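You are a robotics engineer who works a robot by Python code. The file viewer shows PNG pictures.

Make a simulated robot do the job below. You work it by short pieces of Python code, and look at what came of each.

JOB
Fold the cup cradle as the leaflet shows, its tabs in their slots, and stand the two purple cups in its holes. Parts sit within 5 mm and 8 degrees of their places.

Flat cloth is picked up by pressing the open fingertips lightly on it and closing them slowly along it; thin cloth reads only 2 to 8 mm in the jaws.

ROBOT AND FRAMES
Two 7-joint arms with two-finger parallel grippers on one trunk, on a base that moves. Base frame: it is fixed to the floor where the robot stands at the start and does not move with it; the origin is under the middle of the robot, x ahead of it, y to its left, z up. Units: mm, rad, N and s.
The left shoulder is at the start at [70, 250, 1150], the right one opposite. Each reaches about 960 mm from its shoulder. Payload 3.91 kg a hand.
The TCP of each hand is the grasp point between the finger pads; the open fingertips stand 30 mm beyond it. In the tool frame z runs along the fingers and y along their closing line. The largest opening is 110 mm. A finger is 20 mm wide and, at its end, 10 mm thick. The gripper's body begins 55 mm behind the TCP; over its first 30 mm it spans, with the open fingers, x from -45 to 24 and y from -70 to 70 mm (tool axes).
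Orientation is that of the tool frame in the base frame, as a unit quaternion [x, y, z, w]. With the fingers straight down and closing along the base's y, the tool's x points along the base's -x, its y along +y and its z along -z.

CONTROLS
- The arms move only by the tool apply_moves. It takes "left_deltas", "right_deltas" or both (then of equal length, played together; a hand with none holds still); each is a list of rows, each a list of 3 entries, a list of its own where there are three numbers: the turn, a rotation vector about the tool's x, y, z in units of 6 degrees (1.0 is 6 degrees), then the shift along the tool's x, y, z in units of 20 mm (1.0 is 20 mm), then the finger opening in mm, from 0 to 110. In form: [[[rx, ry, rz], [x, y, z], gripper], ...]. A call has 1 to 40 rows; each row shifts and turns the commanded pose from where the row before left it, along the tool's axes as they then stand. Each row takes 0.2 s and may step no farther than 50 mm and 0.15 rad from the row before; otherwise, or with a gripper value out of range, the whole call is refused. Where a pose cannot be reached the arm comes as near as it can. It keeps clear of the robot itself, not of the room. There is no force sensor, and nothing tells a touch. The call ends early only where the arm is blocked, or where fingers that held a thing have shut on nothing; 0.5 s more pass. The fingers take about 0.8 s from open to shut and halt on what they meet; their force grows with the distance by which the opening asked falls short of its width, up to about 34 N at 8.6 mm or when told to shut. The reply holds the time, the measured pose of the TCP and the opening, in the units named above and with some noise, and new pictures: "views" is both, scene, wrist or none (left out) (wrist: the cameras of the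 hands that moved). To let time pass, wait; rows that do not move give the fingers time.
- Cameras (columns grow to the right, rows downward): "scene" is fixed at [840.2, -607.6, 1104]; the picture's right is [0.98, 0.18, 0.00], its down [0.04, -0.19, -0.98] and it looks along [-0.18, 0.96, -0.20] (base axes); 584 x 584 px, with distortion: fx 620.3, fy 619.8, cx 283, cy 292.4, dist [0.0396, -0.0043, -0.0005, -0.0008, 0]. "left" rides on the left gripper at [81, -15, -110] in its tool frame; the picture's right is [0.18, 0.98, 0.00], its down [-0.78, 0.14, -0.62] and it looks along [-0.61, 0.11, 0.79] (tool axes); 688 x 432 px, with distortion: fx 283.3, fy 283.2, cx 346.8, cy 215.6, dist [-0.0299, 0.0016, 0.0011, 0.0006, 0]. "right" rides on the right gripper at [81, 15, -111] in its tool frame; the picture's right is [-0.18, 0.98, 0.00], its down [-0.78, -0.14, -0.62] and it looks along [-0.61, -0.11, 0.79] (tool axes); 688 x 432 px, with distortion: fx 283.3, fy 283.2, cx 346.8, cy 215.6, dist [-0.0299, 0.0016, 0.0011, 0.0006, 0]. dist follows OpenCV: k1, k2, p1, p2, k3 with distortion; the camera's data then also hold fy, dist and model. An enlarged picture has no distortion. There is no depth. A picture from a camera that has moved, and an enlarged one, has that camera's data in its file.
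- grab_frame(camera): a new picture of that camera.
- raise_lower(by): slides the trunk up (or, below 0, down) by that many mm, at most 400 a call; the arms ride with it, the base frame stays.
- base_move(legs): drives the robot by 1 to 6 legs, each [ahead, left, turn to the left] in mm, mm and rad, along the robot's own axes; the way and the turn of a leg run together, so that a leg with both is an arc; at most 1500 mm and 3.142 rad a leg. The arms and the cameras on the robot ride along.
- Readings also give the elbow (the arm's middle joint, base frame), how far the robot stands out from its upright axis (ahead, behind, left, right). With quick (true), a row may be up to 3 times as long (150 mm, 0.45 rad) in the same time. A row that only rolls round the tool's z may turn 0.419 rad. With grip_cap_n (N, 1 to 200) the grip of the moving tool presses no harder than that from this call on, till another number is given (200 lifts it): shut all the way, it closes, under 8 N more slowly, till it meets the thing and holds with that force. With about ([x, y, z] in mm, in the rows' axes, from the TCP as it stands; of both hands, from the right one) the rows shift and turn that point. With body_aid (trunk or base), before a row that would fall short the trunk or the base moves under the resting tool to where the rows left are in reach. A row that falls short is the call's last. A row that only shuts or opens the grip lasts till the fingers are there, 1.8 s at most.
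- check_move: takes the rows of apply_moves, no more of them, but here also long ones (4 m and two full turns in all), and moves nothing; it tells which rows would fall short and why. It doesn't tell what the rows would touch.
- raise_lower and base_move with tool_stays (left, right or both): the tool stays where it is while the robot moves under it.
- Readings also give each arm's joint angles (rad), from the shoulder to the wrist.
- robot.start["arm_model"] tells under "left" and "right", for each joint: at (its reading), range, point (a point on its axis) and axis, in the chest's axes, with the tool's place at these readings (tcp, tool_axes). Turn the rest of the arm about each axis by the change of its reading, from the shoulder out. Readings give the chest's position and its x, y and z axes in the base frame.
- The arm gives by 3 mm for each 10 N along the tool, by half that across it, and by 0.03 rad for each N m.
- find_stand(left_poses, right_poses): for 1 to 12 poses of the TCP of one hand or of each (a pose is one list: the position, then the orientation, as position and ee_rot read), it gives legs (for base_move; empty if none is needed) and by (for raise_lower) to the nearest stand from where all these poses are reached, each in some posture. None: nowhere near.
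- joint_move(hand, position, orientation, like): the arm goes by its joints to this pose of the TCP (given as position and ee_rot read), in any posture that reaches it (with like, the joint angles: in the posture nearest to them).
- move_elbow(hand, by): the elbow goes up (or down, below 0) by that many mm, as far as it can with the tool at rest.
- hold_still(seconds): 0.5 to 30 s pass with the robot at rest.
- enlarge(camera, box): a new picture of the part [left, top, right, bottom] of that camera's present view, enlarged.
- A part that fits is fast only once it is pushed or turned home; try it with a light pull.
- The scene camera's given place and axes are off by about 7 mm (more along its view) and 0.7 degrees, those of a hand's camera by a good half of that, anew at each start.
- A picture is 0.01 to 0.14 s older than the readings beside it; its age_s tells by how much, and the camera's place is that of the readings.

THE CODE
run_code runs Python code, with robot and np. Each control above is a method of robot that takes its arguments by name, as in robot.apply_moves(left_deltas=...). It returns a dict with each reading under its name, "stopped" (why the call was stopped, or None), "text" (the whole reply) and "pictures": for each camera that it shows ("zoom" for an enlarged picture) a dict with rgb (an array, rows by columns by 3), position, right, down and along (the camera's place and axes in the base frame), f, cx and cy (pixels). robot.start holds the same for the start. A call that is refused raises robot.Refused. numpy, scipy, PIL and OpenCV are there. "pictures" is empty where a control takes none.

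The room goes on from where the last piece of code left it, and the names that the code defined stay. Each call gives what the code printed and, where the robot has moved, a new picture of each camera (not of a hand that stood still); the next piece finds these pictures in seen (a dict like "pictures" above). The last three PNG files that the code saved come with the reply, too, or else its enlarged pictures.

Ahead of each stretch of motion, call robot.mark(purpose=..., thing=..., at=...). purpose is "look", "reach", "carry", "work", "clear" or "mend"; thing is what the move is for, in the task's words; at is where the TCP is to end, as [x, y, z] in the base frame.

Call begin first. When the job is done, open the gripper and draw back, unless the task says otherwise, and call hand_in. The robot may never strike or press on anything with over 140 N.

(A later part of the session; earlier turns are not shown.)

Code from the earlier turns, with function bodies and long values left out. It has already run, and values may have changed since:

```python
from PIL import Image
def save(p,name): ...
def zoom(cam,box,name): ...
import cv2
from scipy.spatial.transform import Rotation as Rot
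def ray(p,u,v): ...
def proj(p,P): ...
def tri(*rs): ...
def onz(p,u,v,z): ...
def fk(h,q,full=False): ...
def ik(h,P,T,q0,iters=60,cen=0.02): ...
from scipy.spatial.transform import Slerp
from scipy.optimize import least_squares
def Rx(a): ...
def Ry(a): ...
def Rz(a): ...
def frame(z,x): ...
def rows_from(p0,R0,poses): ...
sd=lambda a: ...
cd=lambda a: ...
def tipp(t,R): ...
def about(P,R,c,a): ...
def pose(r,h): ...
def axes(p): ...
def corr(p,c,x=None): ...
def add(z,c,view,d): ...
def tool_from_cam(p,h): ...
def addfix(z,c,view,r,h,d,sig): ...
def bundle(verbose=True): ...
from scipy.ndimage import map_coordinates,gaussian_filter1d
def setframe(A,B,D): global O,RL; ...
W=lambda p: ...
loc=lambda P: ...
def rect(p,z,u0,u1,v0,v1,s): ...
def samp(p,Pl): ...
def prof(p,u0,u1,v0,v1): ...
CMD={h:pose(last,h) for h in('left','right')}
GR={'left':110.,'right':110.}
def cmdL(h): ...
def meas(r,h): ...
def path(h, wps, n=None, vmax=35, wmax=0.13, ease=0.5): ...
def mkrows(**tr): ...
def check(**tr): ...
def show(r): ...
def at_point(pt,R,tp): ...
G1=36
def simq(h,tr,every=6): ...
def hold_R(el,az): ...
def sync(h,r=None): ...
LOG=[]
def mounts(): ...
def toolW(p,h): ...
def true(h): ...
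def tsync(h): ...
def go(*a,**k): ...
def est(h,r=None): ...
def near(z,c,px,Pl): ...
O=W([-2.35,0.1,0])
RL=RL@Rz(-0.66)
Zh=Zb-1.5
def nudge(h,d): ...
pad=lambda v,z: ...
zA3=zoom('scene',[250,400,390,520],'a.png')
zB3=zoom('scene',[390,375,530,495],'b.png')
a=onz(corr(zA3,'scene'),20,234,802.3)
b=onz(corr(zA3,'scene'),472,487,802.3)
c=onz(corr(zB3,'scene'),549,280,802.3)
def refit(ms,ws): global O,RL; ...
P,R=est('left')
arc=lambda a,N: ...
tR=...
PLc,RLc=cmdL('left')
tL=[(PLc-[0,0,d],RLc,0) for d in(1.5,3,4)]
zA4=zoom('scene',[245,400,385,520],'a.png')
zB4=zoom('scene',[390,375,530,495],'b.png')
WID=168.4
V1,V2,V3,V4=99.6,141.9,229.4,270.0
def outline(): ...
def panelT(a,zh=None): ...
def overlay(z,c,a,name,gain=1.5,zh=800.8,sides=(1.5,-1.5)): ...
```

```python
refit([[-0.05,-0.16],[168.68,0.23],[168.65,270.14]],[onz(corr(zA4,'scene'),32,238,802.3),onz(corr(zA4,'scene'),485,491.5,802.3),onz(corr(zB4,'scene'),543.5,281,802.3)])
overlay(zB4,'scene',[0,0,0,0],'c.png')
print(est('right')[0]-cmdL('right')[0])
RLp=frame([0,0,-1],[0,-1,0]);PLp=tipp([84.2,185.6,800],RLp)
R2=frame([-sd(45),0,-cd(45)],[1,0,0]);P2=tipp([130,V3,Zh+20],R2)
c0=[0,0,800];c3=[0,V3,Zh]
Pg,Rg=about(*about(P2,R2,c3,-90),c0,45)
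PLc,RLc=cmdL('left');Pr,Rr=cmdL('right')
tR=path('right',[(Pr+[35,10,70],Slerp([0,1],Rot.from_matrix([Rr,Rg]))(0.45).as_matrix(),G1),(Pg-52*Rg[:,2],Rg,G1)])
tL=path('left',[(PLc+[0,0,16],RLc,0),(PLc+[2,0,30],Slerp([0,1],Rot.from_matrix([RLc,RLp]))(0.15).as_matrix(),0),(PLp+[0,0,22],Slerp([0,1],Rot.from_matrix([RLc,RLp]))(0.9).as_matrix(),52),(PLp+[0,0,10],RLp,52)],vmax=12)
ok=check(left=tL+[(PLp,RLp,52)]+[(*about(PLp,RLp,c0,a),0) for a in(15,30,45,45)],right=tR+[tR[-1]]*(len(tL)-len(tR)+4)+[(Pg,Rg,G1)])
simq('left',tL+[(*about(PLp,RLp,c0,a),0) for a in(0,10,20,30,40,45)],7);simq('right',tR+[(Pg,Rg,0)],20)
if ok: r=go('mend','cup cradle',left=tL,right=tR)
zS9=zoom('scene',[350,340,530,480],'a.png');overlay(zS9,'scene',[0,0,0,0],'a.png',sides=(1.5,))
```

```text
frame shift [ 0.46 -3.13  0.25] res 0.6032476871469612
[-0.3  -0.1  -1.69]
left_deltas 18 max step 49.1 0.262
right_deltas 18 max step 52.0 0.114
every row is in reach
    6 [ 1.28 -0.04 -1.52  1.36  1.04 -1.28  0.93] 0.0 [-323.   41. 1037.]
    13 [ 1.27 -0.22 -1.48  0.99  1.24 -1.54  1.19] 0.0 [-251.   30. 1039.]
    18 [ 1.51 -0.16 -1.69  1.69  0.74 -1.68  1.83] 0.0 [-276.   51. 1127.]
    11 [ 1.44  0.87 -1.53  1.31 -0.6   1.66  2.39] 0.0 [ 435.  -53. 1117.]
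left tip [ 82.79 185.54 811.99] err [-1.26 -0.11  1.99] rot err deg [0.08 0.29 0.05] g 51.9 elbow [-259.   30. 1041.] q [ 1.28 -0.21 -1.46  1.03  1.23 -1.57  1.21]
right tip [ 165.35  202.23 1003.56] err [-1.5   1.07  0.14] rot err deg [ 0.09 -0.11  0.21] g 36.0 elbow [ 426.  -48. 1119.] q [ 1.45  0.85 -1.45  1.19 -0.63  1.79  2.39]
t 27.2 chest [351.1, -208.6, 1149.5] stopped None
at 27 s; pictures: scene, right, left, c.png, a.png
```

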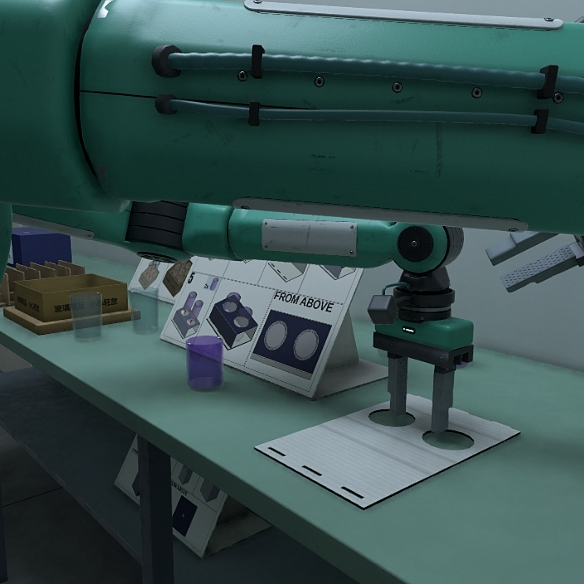

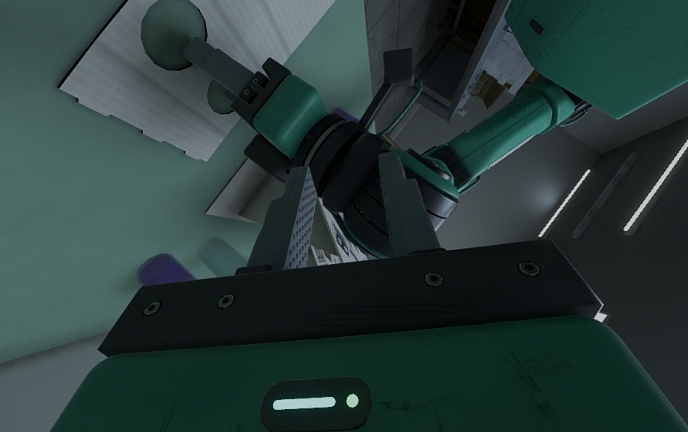

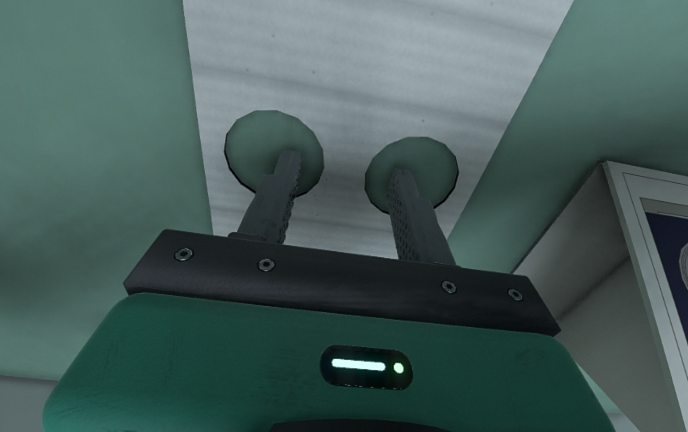

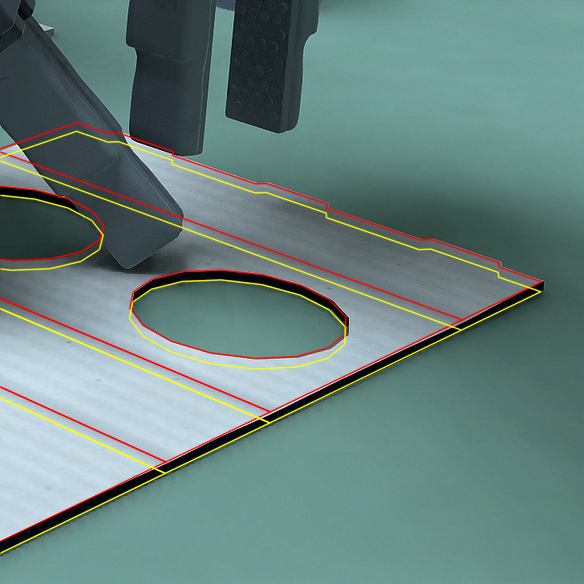

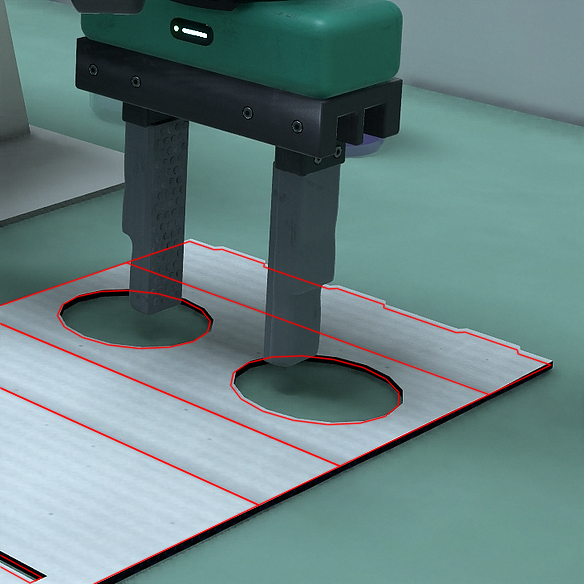

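```python
def edgefit(zs,a0,free,zh=800.8,panels=(0,1,2,3),rng=6,iters=3,side=1.5,verbose=True):
    # fits du,dv,yaw,dz,a0..a3 to the bright face's outline
    x=np.r_[0,0,0,0,a0].astype(float);segs=[]
    for i,ls in enumerate(outline()):
        if i not in panels: continue
        for j,l in enumerate(ls):
            l=np.array(l,float)
            for p,q in zip(l[:-1],l[1:]):
                if j==0 and p[1]==q[1] and p[1] in(V1,V2,V3): continue
                L=np.linalg.norm(q-p)
                if L<8: continue
                d=(q-p)/L;n=np.array([-d[1],d[0]])*(1 if j==0 and i<3 else -1)
                for s in np.arange(3,L-2,5): segs.append((i,p+d*s,d,n))
    I=np.array([s[0] for s in segs]);M=np.array([s[1] for s in segs]);D=np.array([s[2] for s in segs]);N=np.array([s[3] for s in segs])
    def pts(x,M):
        T=panelT(x[4:],zh);P=np.c_[M,np.full(len(M),zh+side)]
        for i,(R,t) in enumerate(T): P[I==i]=P[I==i]@R.T+t
        return W(P@Rz(x[2]).T+[x[0],x[1],x[3]])
    for it in range(iters):
        obs=[]
        for z,c in zs:
            p=corr(z,c);g=np.asarray(z['rgb'])[...,2].astype(float)*.5+np.asarray(z['rgb'])[...,0]*.5
            a=proj(p,pts(x,M));t=proj(p,pts(x,M+D))-a;t/=np.linalg.norm(t,axis=1)[:,None];n=np.c_[-t[:,1],t[:,0]]
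            n*=np.sign(((proj(p,pts(x,M+N))-a)*n).sum(1))[:,None]
            rr=rng if it==0 else max(2.5,rng/(it+1));ss=np.arange(-rr-2,rr+2,0.25);q=a[:,None]+ss[None,:,None]*n[:,None]
            v=map_coordinates(g,[q[...,1],q[...,0]],order=1,cval=np.nan);ok=np.isfinite(v).all(1)
            gr=gaussian_filter1d(np.nan_to_num(v),3,axis=1,order=1,mode='nearest')[:,8:-8];k=gr.argmax(1);ok&=gr.max(1)>1.5
            obs.append((p,a+ss[8:-8][k][:,None]*n,n,ok))
        def f(y):
            xx=x.copy();xx[free]=y;P=pts(xx,M)
            return np.concatenate([((proj(p,P)-e)*n).sum(1)[ok] for p,e,n,ok in obs])
        s=least_squares(f,x[free],loss='cauchy',f_scale=0.7 if it else 2);x[free]=s.x
    if verbose: print('fit',x,'n',len(s.fun),'med',np.median(np.abs(s.fun)).round(2))
    return x
def shiftframe(x):
    global O,RL
    O=W([x[0],x[1],0]);RL=RL@Rz(x[2])
zA5=zoom('scene',[245,400,385,520],'a.png');zB5=zoom('scene',[390,375,530,495],'b.png');zL11=zoom('left',[160,0,560,250],'c.png')
x=edgefit([(zA5,'scene'),(zB5,'scene')],[0]*4,[0,1,2,7])
x2=edgefit([(zL11,'left')],[0]*4,[0,1,2,3],rng=10)
shiftframe(x);overlay(zB5,'scene',[0]*4,'b.png',sides=(1.5,));overlay(zL11,'left',[0]*4,'c.png',sides=(1.5,))
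print(est('left')[0],cmdL('left')[0])
```

```text
fit [0.55 1.21 0.2  0.   0.   0.   0.   1.28] n 234 med 0.26
fit [ 0.07  0.37  0.21 -0.77  0.    0.    0.    0.  ] n 108 med 0.37
[ 83.4  184.27 841.25] [ 84.29 184.09 840.  ]
at 27 s; pictures: a.png, b.png, c.png
```

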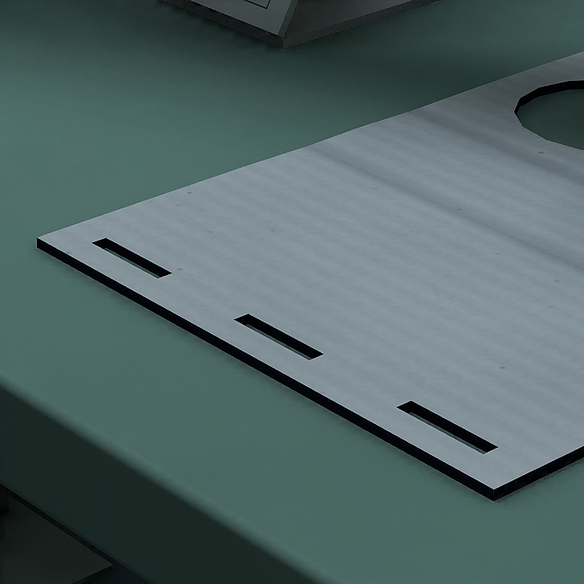

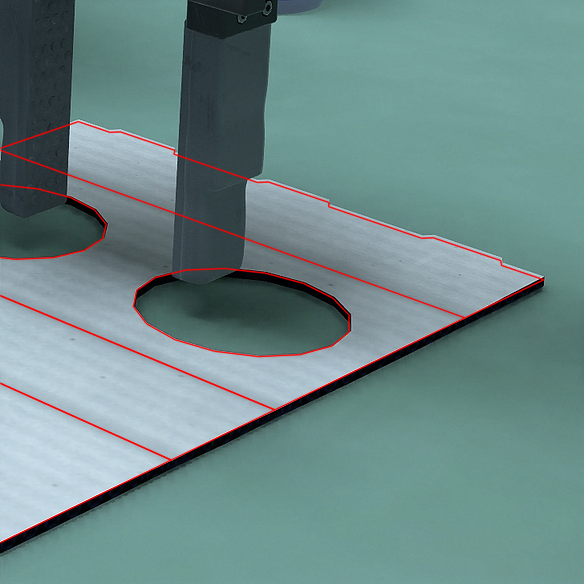

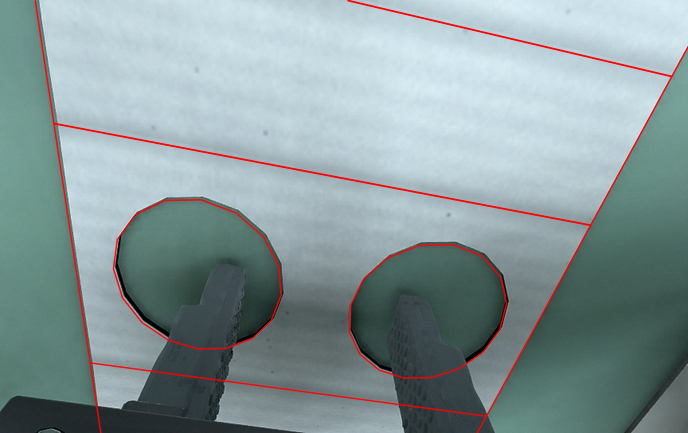

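```python
nudge('left',[-0.7,0.4,1.25])
tL=[(PLp+[0,0,d],RLp,g) for d,g in((7,46),(3,40),(0.5,38),(-0.8,38))]+[(PLp+[0,0,-0.8],RLp,0)]
r=go('reach','cup cradle',left=tL,kw=dict(grip_cap_n=14))
if 24<r['left_grip_width']<33:
    tL=[(about(PLp,RLp,c0,a)[0]+[0,0,min(2,a/4)],Rx(a)@RLp,0) for a in(1,3.5,8,14,21,28,35,40,43.5,45)]
    r=go('carry','cup cradle',left=tL)
```

```text
left tip [ 83.73 185.75 800.39] err [-0.44  0.12  1.19] rot err deg [0.06 0.04 0.15] g 28.0 elbow [-254.   31. 1038.] q [ 1.27 -0.22 -1.48  1.01  1.24 -1.54  1.2 ]
right tip [ 165.2   200.03 1003.52] err [-1.81  0.66  0.11] rot err deg [ 0.09 -0.13  0.22] g 36.0 elbow [ 425.  -50. 1119.] q [ 1.45  0.85 -1.45  1.19 -0.63  1.79  2.39]
t 29.1 chest [351.8, -209.3, 1150.0] stopped None
STOPPED t: 30.9
left_position: [841.9, 93.6, 919.8]
left_ee_rot: [-0.41, 0.873, 0.111, 0.239]
left_grip_width: 10.4
left_joint angles: [1.428, -0.134, -1.592, 1.527, 0.892, -1.597, 1.641]
left_elbow: [494.8, 260.7, 1091.3]
right_position: [964.5, 84.2, 1016.3]
right_ee_rot: [0.754, -0.427, -0.452, 0.212]
right_grip_width: 36.0
right_joint angles: [1.452, 0.85, -1.452, 1.189, -0.63, 1.794, 2.388]
right_elbow: [980.6, -272.8, 1118.8]
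left joints allow a turn about the tool's z of: [4.887, -1.92]
trunk travel left (down, up): [-584.0, 356.0]
robot x, y, heading: [343.5, -211.1, 0.898]
stands out: [767.0, 290.0, 315.0, 612.0]
chest position: [352.3, -209.1, 1149.8]
chest axes: [[0.623, 0.7822, -0.0045], [-0.7822, 0.623, 0.002], [0.0044, 0.0022, 1.0]]
stopped in row 7 (left hand): the held thing left the tool; the commanded pose is now the measured one
left tip [ 84.2  159.54 895.47] err [  0.04  34.28 -33.13] rot err deg [-14.49  -0.02   0.14] g 10.4 elbow [-289.   52. 1091.] q [ 1.43 -0.13 -1.59  1.53  0.89 -1.6   1.64]
right tip [ 165.36  200.29 1003.35] err [-1.65  0.92 -0.06] rot err deg [ 0.08 -0.12  0.22] g 36.0 elbow [ 425.  -50. 1119.] q [ 1.45  0.85 -1.45  1.19 -0.63  1.79  2.39]
t 30.9 chest [352.3, -209.1, 1149.8] stopped stopped in row 7 (left hand): the held thing left the tool; the commanded pose is now the measured one
at 31 s; pictures: scene, left
```

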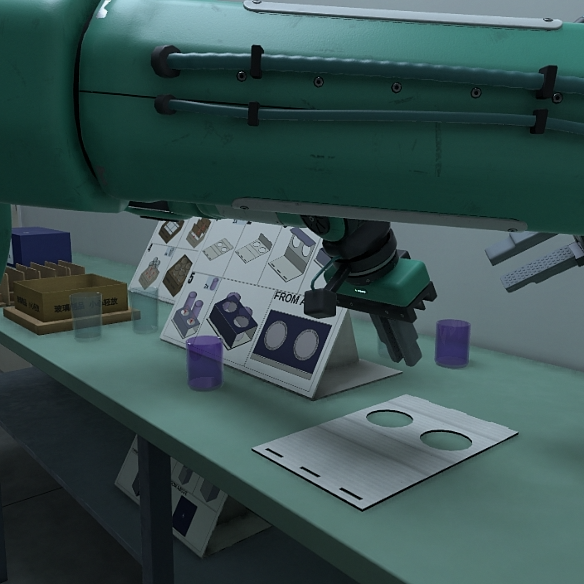

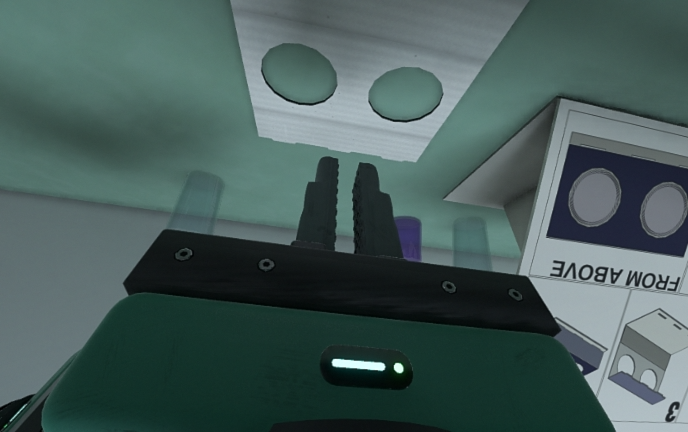

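```python
P,R=est('left');CMD['left']=(W(P),RL@R);GR['left']=10.4
def measure_flat(rng=14):
    a=zoom('scene',[245,400,385,520],'a.png');b=zoom('scene',[390,375,530,495],'b.png')
    x=edgefit([(a,'scene'),(b,'scene')],[0]*4,[0,1,2],rng=rng,iters=5);shiftframe(x)
    x=edgefit([(a,'scene'),(b,'scene')],[0]*4,[0,1,2,5,6,7]);shiftframe(x)
    overlay(a,'scene',x[4:],'a.png');overlay(b,'scene',x[4:],'b.png');return x
measure_flat()
print(cmdL('left')[0])
```

```text
fit [ 0.91 -4.05  0.44  0.    0.    0.    0.    0.  ] n 253 med 0.45
fit [ 0.01  0.05 -0.07  0.    0.    0.21 -0.15  0.43] n 253 med 0.26
[ 84.51 147.53 920.56]
at 31 s; pictures: a.png, b.png
```

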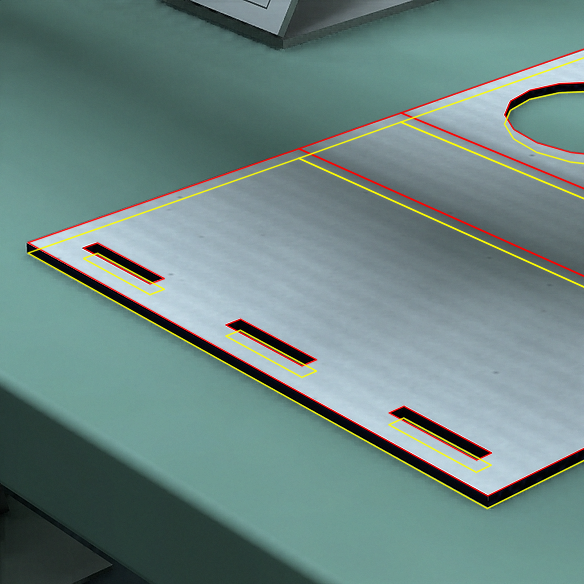

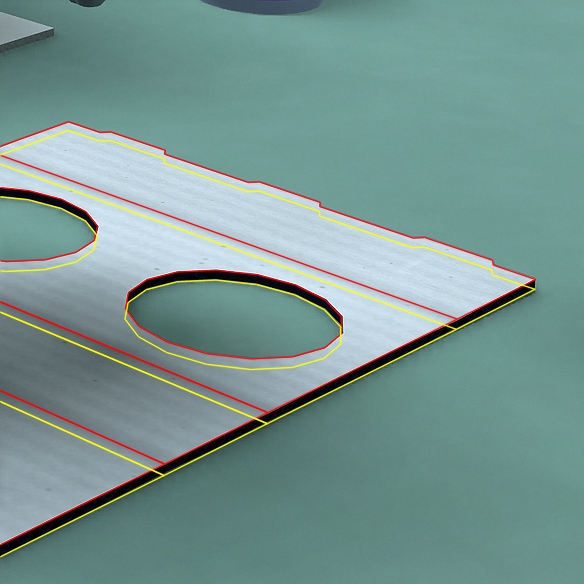

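```python
tL=path('left',[(PLp+[0,0,25],RLp,40),(PLp+[0,0,7],RLp,40)],vmax=22)+[(PLp+[0,0,d],RLp,36) for d in(2,-1,-2.5)]+[(PLp+[0,0,-2.5],RLp,0)]
r=go('mend','cup cradle',left=tL,kw=dict(grip_cap_n=8))
print(est('left')[0]-[0,0,30])
zS10=zoom('scene',[375,385,465,455],'a.png');zL12=zoom('left',[285,130,415,215],'b.png');zR11=zoom('right',[130,0,280,120],'c.png')
for z,n in((zS10,'a.png'),(zL12,'b.png'),(zR11,'c.png')):Image.fromarray(np.clip(z['rgb']*1.8,0,255).astype(np.uint8)).save(n)
```

```text
left tip [ 85.4  185.47 801.5 ] err [ 1.23 -0.13  4.  ] rot err deg [-0.01  0.06 -0.16] g 28.1 elbow [-260.   37. 1036.] q [ 1.27 -0.21 -1.48  1.03  1.24 -1.55  1.22]
right tip [ 165.83  203.29 1003.16] err [-1.57  1.01 -0.26] rot err deg [ 0.07 -0.12  0.21] g 36.0 elbow [ 424.  -49. 1119.] q [ 1.45  0.85 -1.45  1.19 -0.63  1.79  2.39]
t 34.2 chest [352.1, -209.3, 1149.7] stopped None
[ 84.77 185.92 801.05]
at 34 s; pictures: scene, left, a.png, b.png, c.png
```

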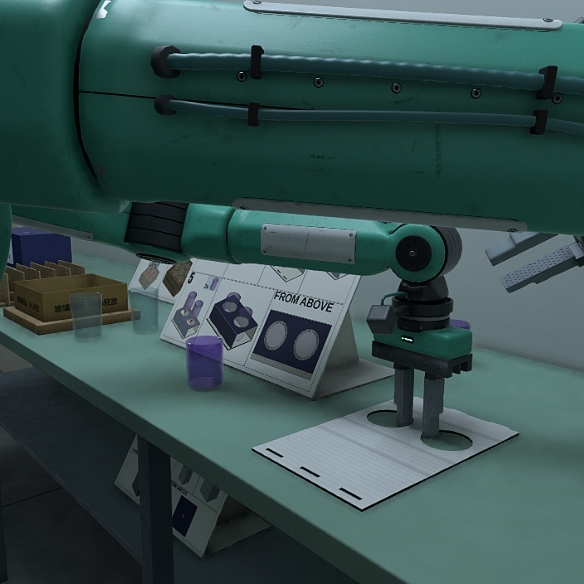

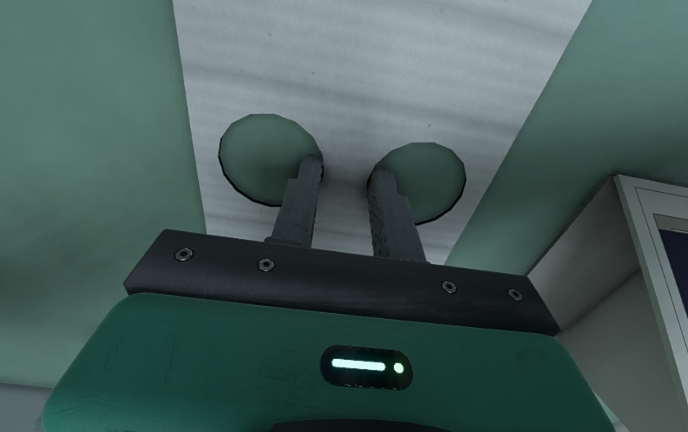

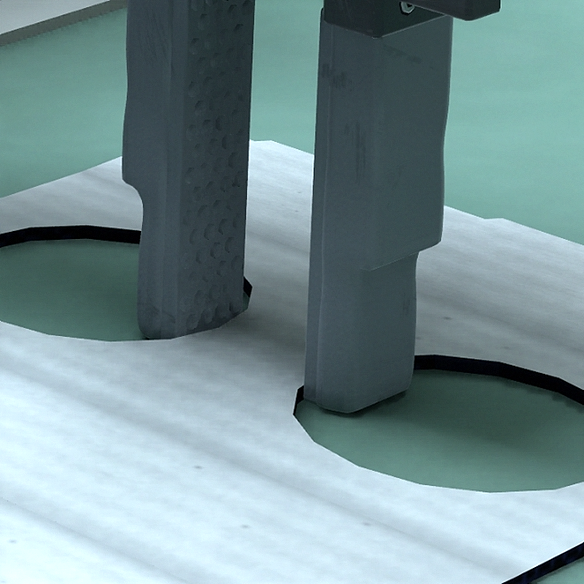

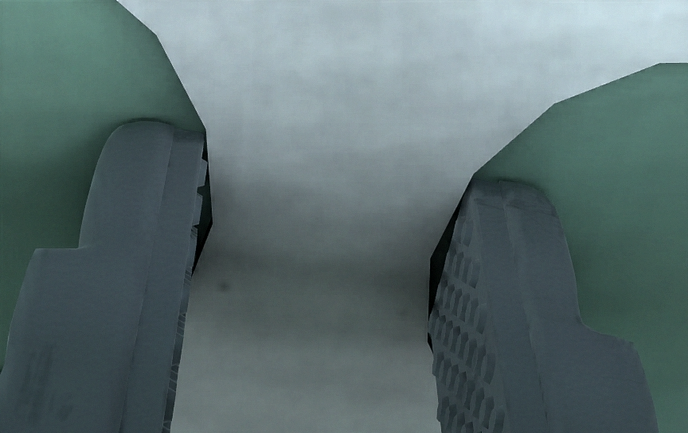

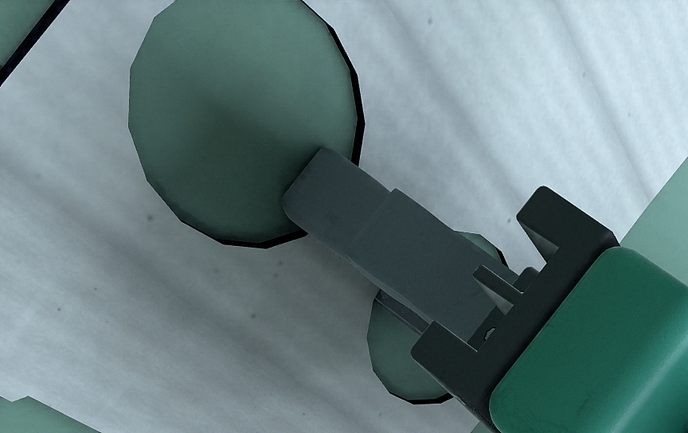

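```python
PLq=PLp+[0,0,0.8];c0=[0,0,799.5]
lift=lambda a:(*about(PLq,RLp,c0,a),0)
tL=[lift(a) for a in(0,0.7,2,3.7,5.2,6)]
r=go('carry','cup cradle',left=tL)
zS10=zoom('scene',[375,365,465,435],'a.png');zL13=zoom('left',[285,130,415,215],'b.png')
for z,n in((zS10,'a.png'),(zL13,'b.png')):Image.fromarray(np.clip(z['rgb']*1.8,0,255).astype(np.uint8)).save(n)
```

```text
left tip [ 85.43 184.63 820.67] err [1.24 0.01 0.46] rot err deg [0.33 0.01 0.06] g 28.0 elbow [-269.   42. 1048.] q [ 1.3  -0.18 -1.5   1.15  1.17 -1.54  1.31]
right tip [ 166.03  203.21 1003.29] err [-1.37  0.92 -0.14] rot err deg [ 0.08 -0.11  0.22] g 36.0 elbow [ 424.  -49. 1119.] q [ 1.45  0.85 -1.45  1.19 -0.63  1.79  2.39]
t 35.7 chest [351.1, -207.8, 1148.7] stopped None
at 36 s; pictures: scene, left, a.png, b.png
```

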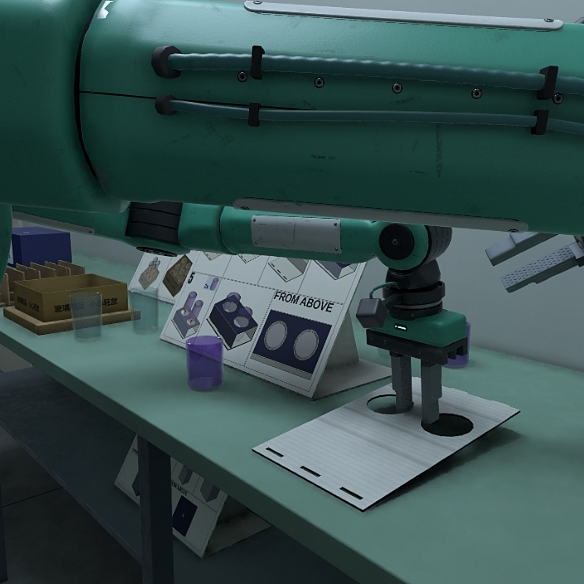

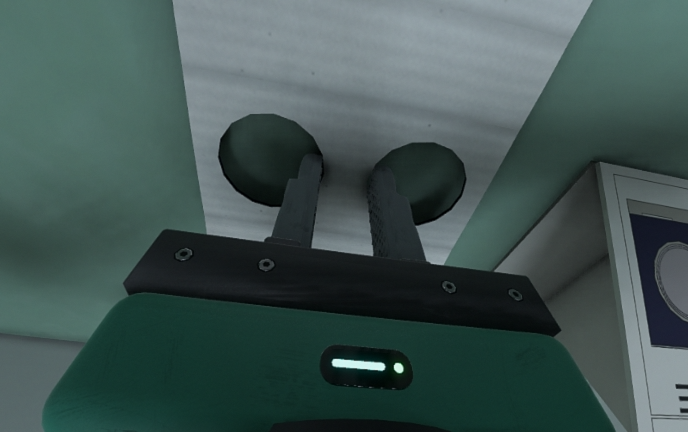

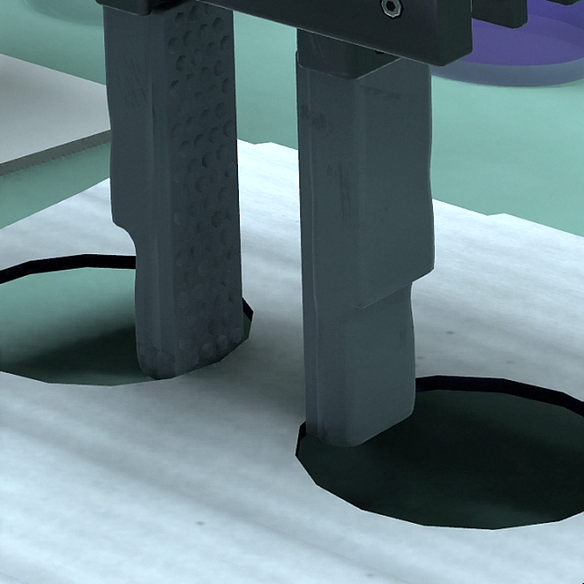

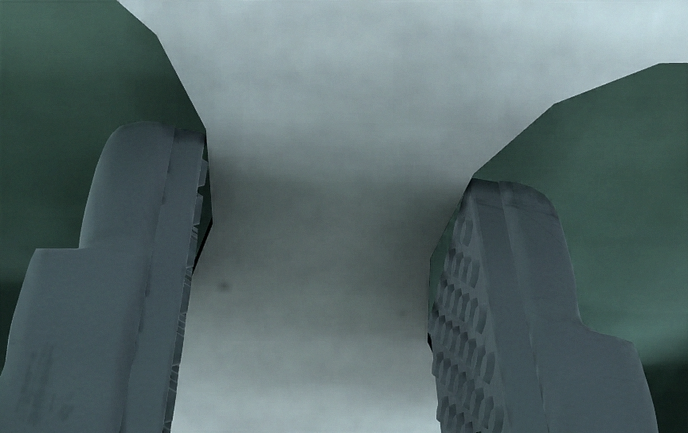

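```python
angs=6+np.cumsum([0.6,1.3,1.9]+[2.2]*13+[1.8,1.2,0.6]);print(angs[-1])
r=go('carry','cup cradle',left=[lift(a) for a in angs])
zS10=zoom('scene',[240,230,540,530],'a.png');zL13=zoom('left',[285,130,415,215],'b.png')
for z,n in((zS10,'a.png'),(zL13,'b.png')):Image.fromarray(np.clip(z['rgb']*1.8,0,255).astype(np.uint8)).save(n)
```

```text
41.99999999999999
left tip [ 82.82 136.79 926.74] err [-1.29 -0.28  2.07] rot err deg [ 0.04 -0.06  0.31] g 28.0 elbow [-281.   55. 1112.] q [ 1.48 -0.15 -1.65  1.67  0.76 -1.7   1.8 ]
right tip [ 165.83  203.29 1003.26] err [-1.57  1.01 -0.16] rot err deg [ 0.07 -0.12  0.22] g 36.0 elbow [ 424.  -49. 1119.] q [ 1.45  0.85 -1.45  1.19 -0.63  1.79  2.39]
t 39.9 chest [352.1, -207.8, 1150.0] stopped None
at 40 s; pictures: scene, left, a.png, b.png
```

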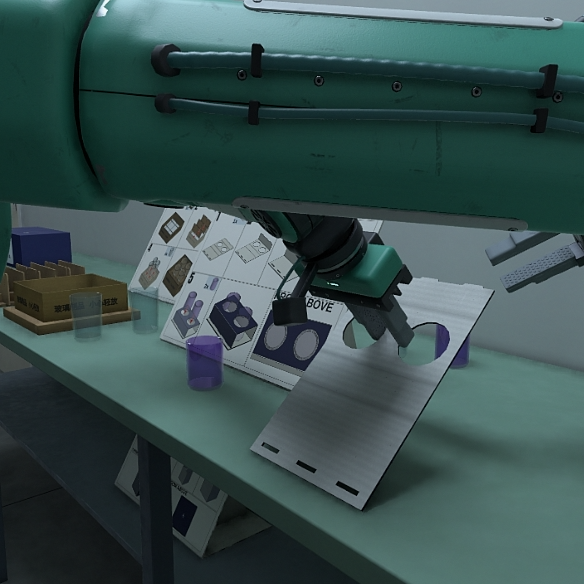

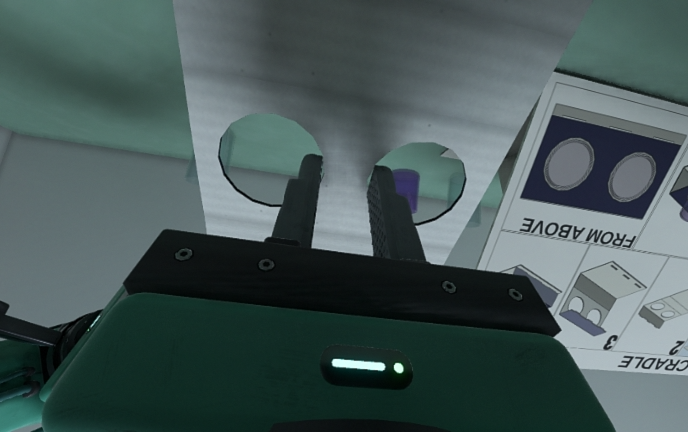

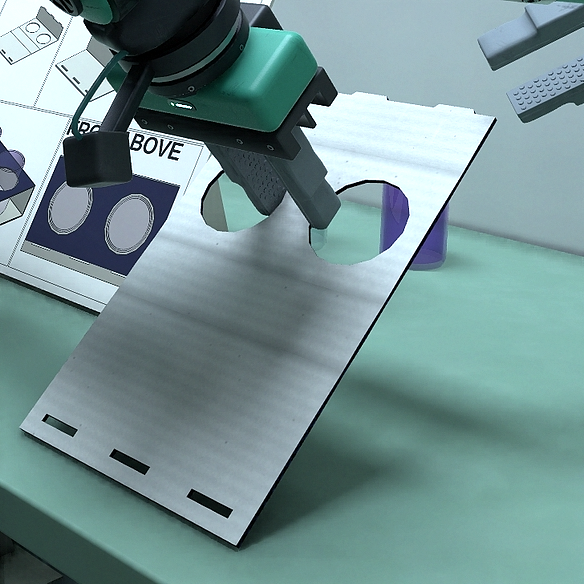

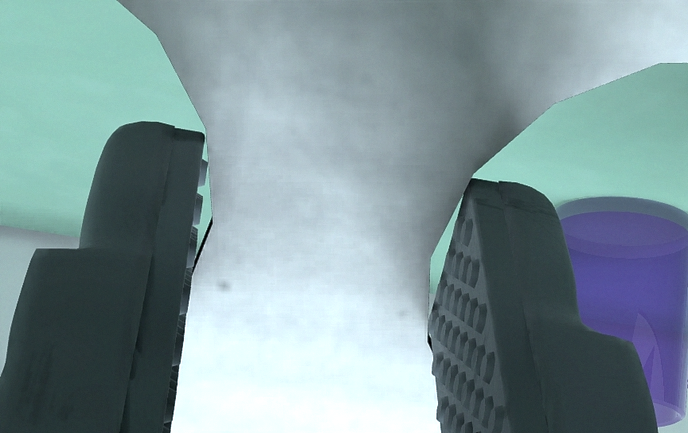

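```python
zS11=zoom('scene',[390,230,560,400],'a.png');zR12=zoom('right',[200,20,560,260],'b.png')
x=edgefit([(zS10,'scene'),(zS11,'scene')],[42,0,0,0],[0,1,2,3,4,5,6,7],rng=6,iters=4)
x=edgefit([(zS10,'scene'),(zS11,'scene')],[42,0,0,0],[0,1,2,3,4],rng=6,iters=4)
shiftframe(x);xT=x.copy()
overlay(zS11,'scene',x[4:],'a.png',zh=800.8+x[3]);overlay(zR12,'right',x[4:],'b.png',zh=800.8+x[3])
def avgerr(h,n):
    L=[l for l in LOG if l[0]==h][-n:]
    return np.mean([loc(l[1][0]) for l in L]+[loc(toolW(L[-1][2],h)[0])],0)-cmdL(h)[0]
print(avgerr('right',6))
```

```text
fit [ 2.3  -4.06  0.31  1.83 41.63 -0.15  0.82 -0.42] n 267 med 0.25
fit [ 2.49 -3.94  0.32  1.71 41.89  0.    0.    0.  ] n 269 med 0.25
[-1.95  0.47 -1.14]
at 40 s; pictures: a.png, b.png
```

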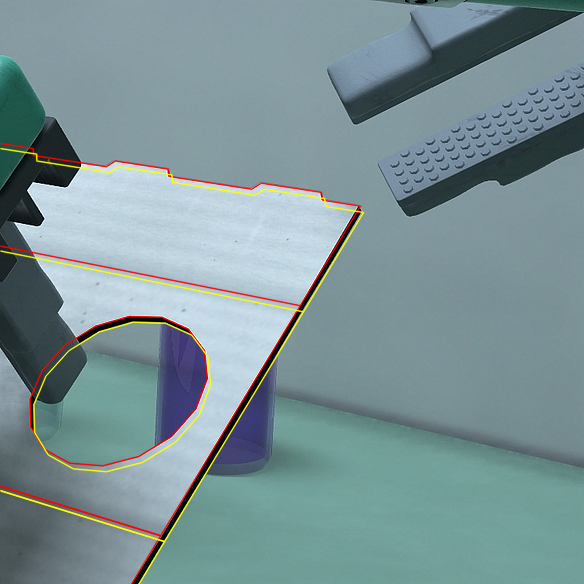

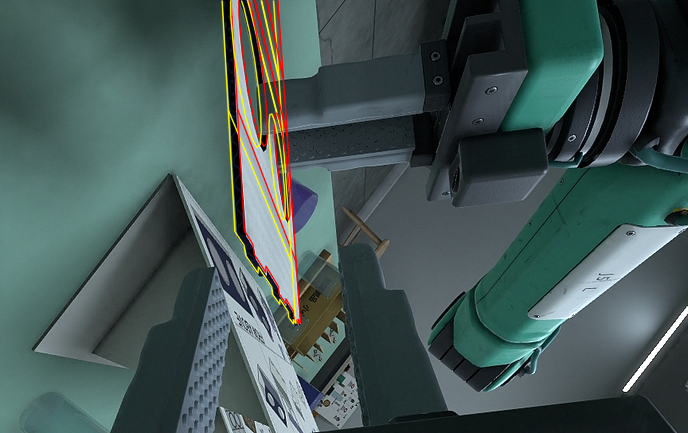

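```python
shiftframe([-1.7,2.7,0]);Zh=800.8;Zb=802.3
nudge('right',[-1.9,0.5,-1.0])
P2=tipp([130,V3,Zh+20],R2);c3=[0,V3,Zh]
Pg,Rg=about(*about(P2,R2,c3,-90),[0,0,Zh],41.9);Pg=Pg+[0,0,0.6]
tR=path('right',[(Pg-30*Rg[:,2],Rg,30),(Pg,Rg,20)],vmax=12)
if check(right=tR): r=go('reach','cup cradle',right=tR)
zS11=zoom('scene',[390,230,560,400],'a.png');zR12=zoom('right',[240,90,460,260],'b.png')
overlay(zR12,'right',xT[4:],'c.png',zh=801.4)
```

```text
right_deltas 7 max step 10.8 0.023
every row is in reach
left tip [ 82.96 137.47 926.6 ] err [-1.15 -0.37  1.95] rot err deg [-0.01 -0.05  0.28] g 28.0 elbow [-281.   58. 1112.] q [ 1.48 -0.15 -1.65  1.67  0.76 -1.7   1.8 ]
right tip [129.21 186.96 966.59] err [-0.85  1.32 -1.28] rot err deg [-0.04 -0.27 -0.04] g 19.8 elbow [ 422.  -45. 1101.] q [ 1.39  0.83 -1.47  1.26 -0.62  1.72  2.42]
t 41.8 chest [352.0, -207.7, 1150.0] stopped None
at 42 s; pictures: scene, right, a.png, b.png, c.png
```

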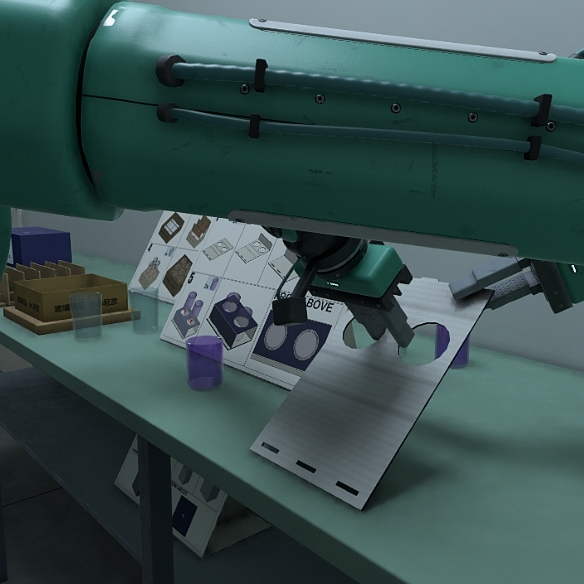

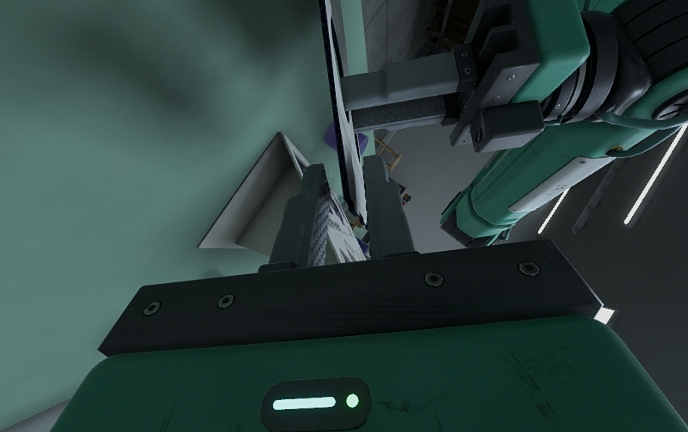

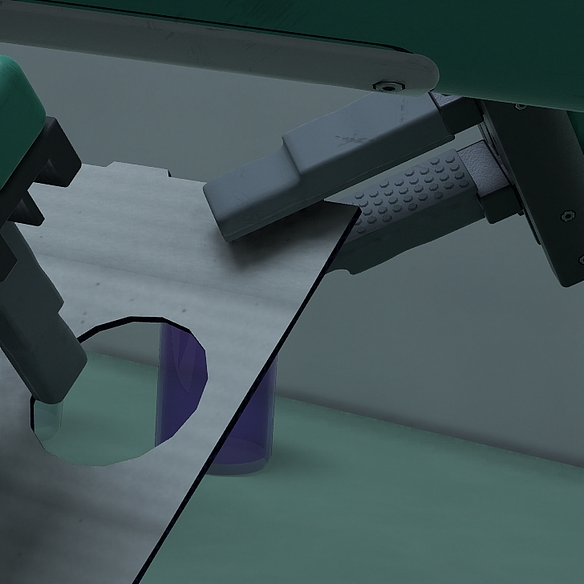

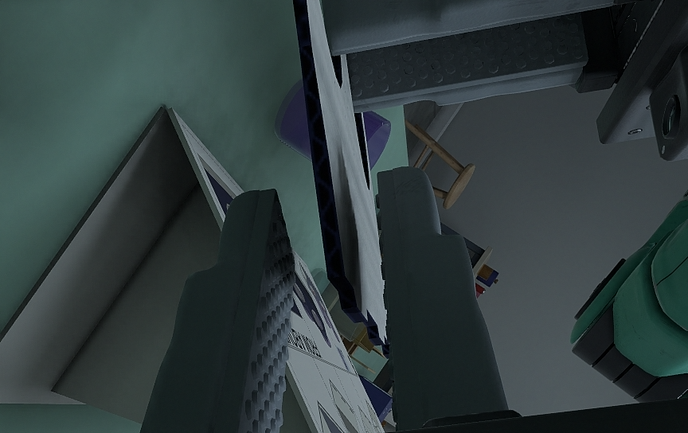

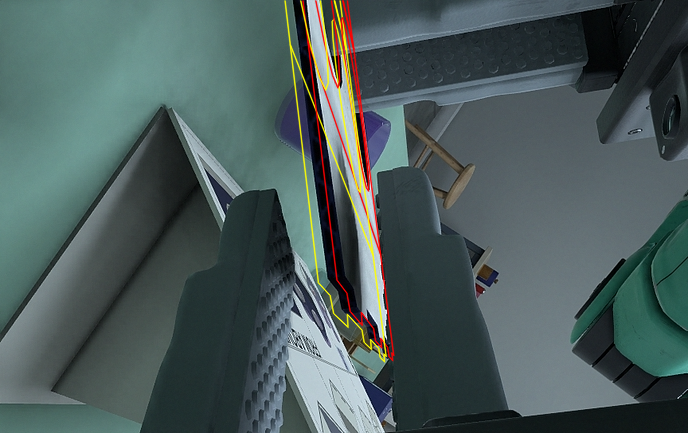

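```python
def toolray(z,h,px):
    o,d=ray(corr(z,h),*px);P,R=toolW(z,h);return R.T@(o-P),R.T@d
def on_u(z,h,px,u,Pc,Rc):
    o,d=toolray(z,h,px);o=Pc+Rc@o;d=Rc@d;return o+d*(u-o[0])/d[0]
for px in((275,188),(377,173)):
    o,d=toolray(zR12,'right',px);print(o+d*(30-o[2])/d[2])
for px in((346,272),(331,278),(307,0),(293,0)): print(Rg.T@(on_u(zR12,'right',px,WID,Pg,Rg)-Pg))
print(Rg.T@(about(np.array([WID,V4,Zh]),Rg,[0,0,Zh],41.9)[0]+[0,0,.6]-Pg), est('right')[0]-Pg)
```

```text
[  9.9  -10.78  30.  ]
[ 9.63 10.8  30.  ]
[ 13.54   4.77 -10.76]
[ 13.11   2.27 -11.2 ]
[46.82  3.87 22.52]
[47.16  1.52 22.85]
[ 12.59   0.   -11.72] [-0.19  0.94 -1.45]
at 42 s; pictures: none, as the robot has not moved
```

```python
Pg2=Pg+3.2*Rg[:,1]
r=go('reach','cup cradle',right=[(Pg2,Rg,20),(Pg2,Rg,0)])
zS11=zoom('scene',[390,230,560,400],'a.png');zR12=zoom('right',[240,90,460,260],'b.png')
```

```text
left tip [ 82.83 137.43 926.89] err [-1.28 -0.42  2.23] rot err deg [ 0.02 -0.06  0.3 ] g 28.0 elbow [-281.   58. 1112.] q [ 1.48 -0.15 -1.65  1.67  0.76 -1.7   1.8 ]
right tip [130.87 185.44 968.62] err [ 0.82  1.93 -1.63] rot err deg [-0.03 -0.26 -0.06] g 2.5 elbow [ 421.  -48. 1102.] q [ 1.4   0.84 -1.47  1.27 -0.62  1.72  2.43]
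t 42.4 chest [352.0, -207.7, 1150.0] stopped None
at 42 s; pictures: scene, right, a.png, b.png
```

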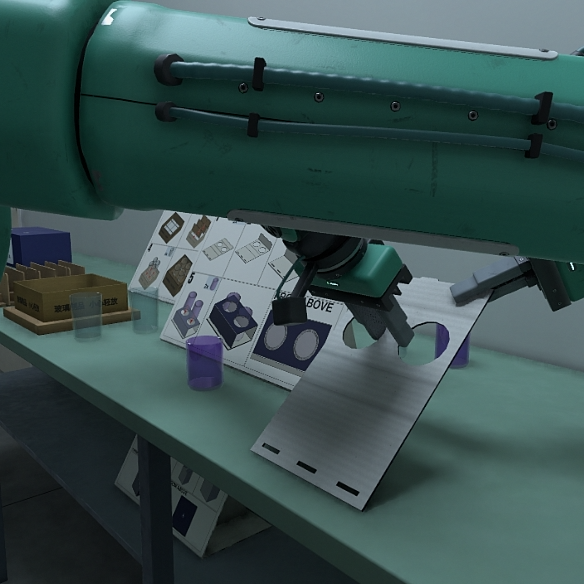

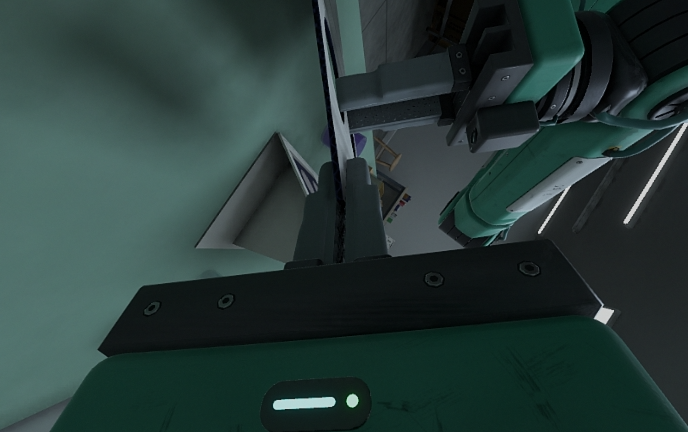

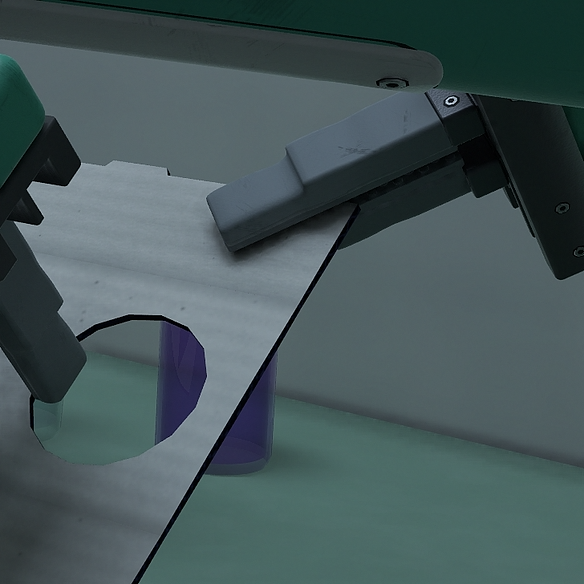

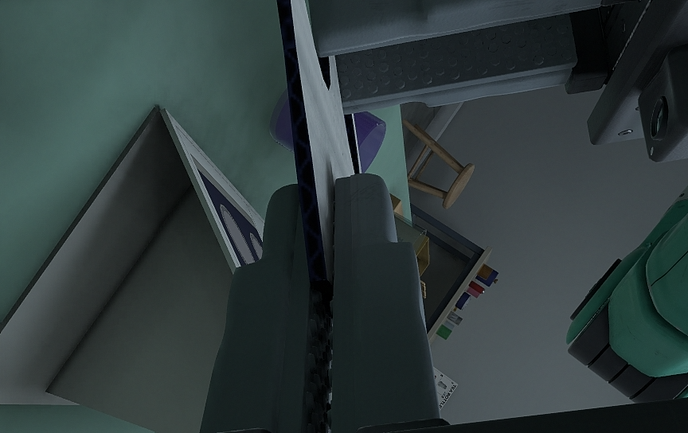

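```python
Rf=Rx(41.9);n=Rf[:,2]
def onplane(z,c,px,P0,n):
    o,d=ray(corr(z,c),*px);o=loc(o);d=d@RL;return o+d*((P0-o)@n)/(d@n)
Q0=np.array([0,0,801.4])
cC=Rf.T@(onplane(zS11,'scene',(358,205),Q0+1.5*n,n)-Q0);cP=Rf.T@(onplane(zS11,'scene',(232,253.5),Q0+2.2*n,n)-Q0)
print(cC,cP,'pad corner u,s',WID+cP[0]-cC[0],40.6+cP[1]-cC[1],'nominal 137.1 12.9')
print(avgerr('right',1))
nudge('right',[0,1.3,-1.5])
# hinge point (u=130) in tool axes
R2=frame([-sd(45),0,-cd(45)],[1,0,0])
HT=np.array([10,0,30.])+R2.T@np.array([130-(WID+cP[0]-cC[0]),0,-(40.6+cP[1]-cC[1])])
Pr,Rr=cmdL('right');print('hinge now',Pr+Rr@HT,np.hypot((Pr+Rr@HT)[1],(Pr+Rr@HT)[2]-Zh))
def flap(hinge,phi,g=0): R=Rx(phi-90)@R2;return (np.array(hinge,float)-R@HT,R,g)
DU=25
def lay(A,phi): return flap([130+DU*(41.9-A)/41.9,V3*cd(A),Zh+V3*sd(A)],phi)
RL2=hold_R(42,0);PL2=at_point([DU+6.5,46,Zb],RL2,[10,0,30])
Pl,Rl=cmdL('left')
tL0=[(Pl,Rl,44)]
GR['left']=44
tL=path('left',[(Pl-28*Rl[:,2],Rl,44),(Pl-40*Rl[:,2]+[-40,-15,-10],Slerp([0,1],Rot.from_matrix([Rl,RL2]))(0.4).as_matrix(),24),(PL2+[-30,0,55],RL2,24)],vmax=16)
ss=np.cumsum([0,0,0,.3,.7]+[1]*(len(tL)-7)+[.7,.3]);ss/=ss[-1]
d0=Pr-lay(41.9,41.9)[0]
tR=[(lay(41.9-17*s,41.9+48.1*s)[0]+d0*(1-s),lay(41.9-17*s,41.9+48.1*s)[1],0) for s in ss]
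print(d0)
if check(left=tL,right=tR):
    r=go('clear','cup cradle',left=tL0)
    r=go('work','cup cradle',left=tL,right=tR)
zS10=zoom('scene',[240,250,560,550],'a.png')
```

```text
[167.48 270.76   1.5 ] [136.74 243.65   2.2 ] pad corner u,s 137.66373768404654 13.496429752702113 nominal 137.1 12.9
[ 0.13  0.8  -1.42]
hinge now [129.41 169.49 955.1 ] 229.20508347411848
[-0.59 -1.26  1.1 ]
left_deltas 16 max step 18.1 0.126
right_deltas 16 max step 5.3 0.076
every row is in reach
left tip [ 82.89 138.44 926.42] err [-1.37  0.62  1.79] rot err deg [-0.08 -0.03 -0.17] g 44.1 elbow [-282.   60. 1112.] q [ 1.48 -0.15 -1.65  1.67  0.76 -1.69  1.79]
right tip [130.78 185.38 968.79] err [0.74 0.59 0.01] rot err deg [-0.04 -0.2  -0.02] g 2.4 elbow [ 422.  -45. 1101.] q [ 1.4   0.84 -1.47  1.27 -0.62  1.72  2.43]
t 43.1 chest [352.0, -207.8, 1150.0] stopped None
left tip [  8.95  45.42 865.6 ] err [ 0.81 -0.61  0.93] rot err deg [-0.08  0.15  0.14] g 23.2 elbow [-484.   48. 1187.] q [ 1.69  0.35 -2.09  2.01  1.21 -0.27  0.29]
right tip [142.61 208.12 919.02] err [1.88 0.08 1.05] rot err deg [0.03 0.03 0.11] g 2.4 elbow [ 475. -121. 1099.] q [ 1.29  1.06 -1.38  1.63 -1.    1.15  1.96]
t 47.5 chest [350.4, -207.9, 1152.3] stopped None
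at 48 s; pictures: scene, right, left, a.png
```

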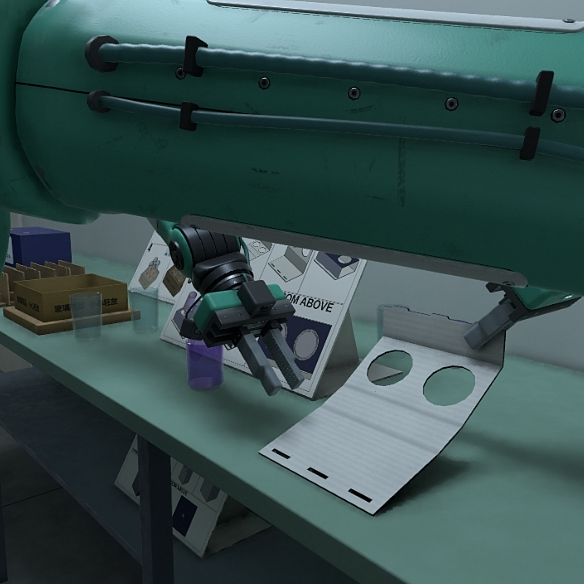

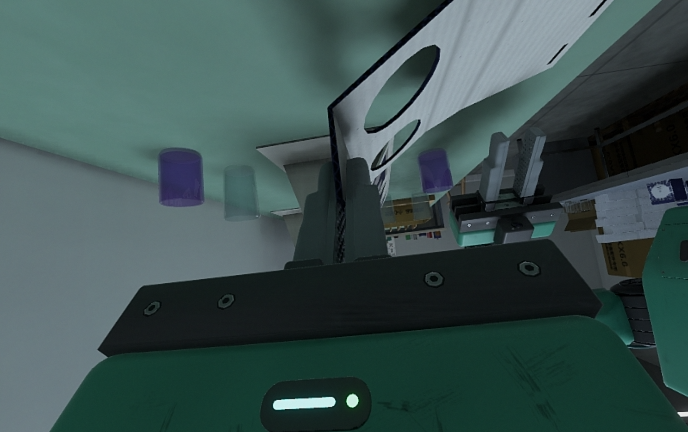

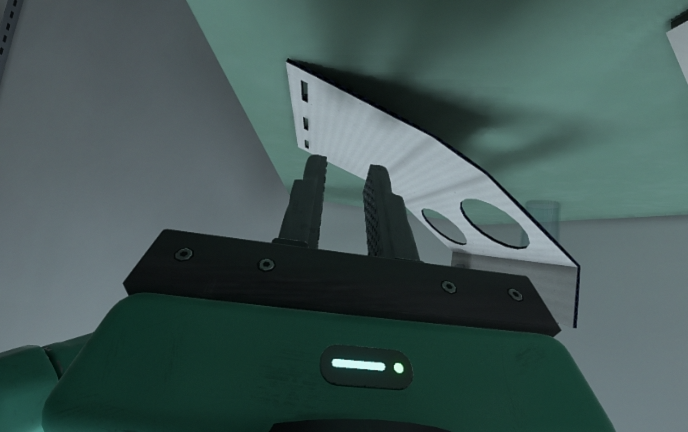

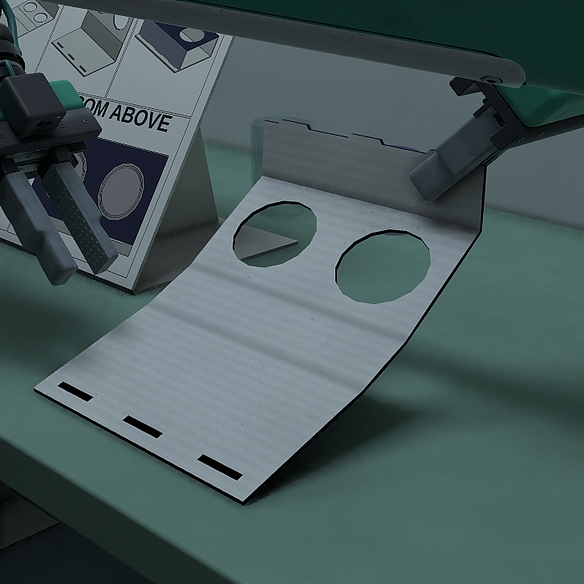

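```python
def profile(z,c,pxs,u):
    P=np.array([onplane(z,c,q,np.array([u,0,0.]),np.array([1.,0,0])) for q in pxs]);d=np.diff(P,axis=0)
    a=np.degrees(np.unwrap(np.arctan2(d[:,2],d[:,1])));print(P);print('len',np.linalg.norm(d,axis=1),'abs',a,'folds',np.diff(a));return P,a
P,a=profile(seen['left'],'left',[(288,60),(438,139),(490,175),(579,266),(576,327)],12)
Osave=O.copy();shiftframe([12,3,0])
zL14=zoom('left',[250,30,620,350],'b.png')
x=edgefit([(zS10,'scene'),(zL14,'left')],np.r_[a[0],np.diff(a)],[0,1,2,3,4,5,6,7],rng=7,iters=5)
shiftframe([x[0],x[1],0]);overlay(zL14,'left',x[4:],'b.png',zh=Zh+x[3]);O=Osave
```

```text
[[ 12.     1.61 800.1 ]
 [ 12.    99.27 831.33]
 [ 12.   136.26 848.11]
 [ 12.   205.82 897.5 ]
 [ 12.   207.19 936.89]]
len [102.53  40.62  85.31  39.41] abs [17.73 24.4  35.38 88.01] folds [ 6.66 10.98 52.63]
fit [-0.93 -2.02  0.02  0.37 16.82  8.54  9.73 51.01] n 455 med 0.26
at 48 s; pictures: b.png
```

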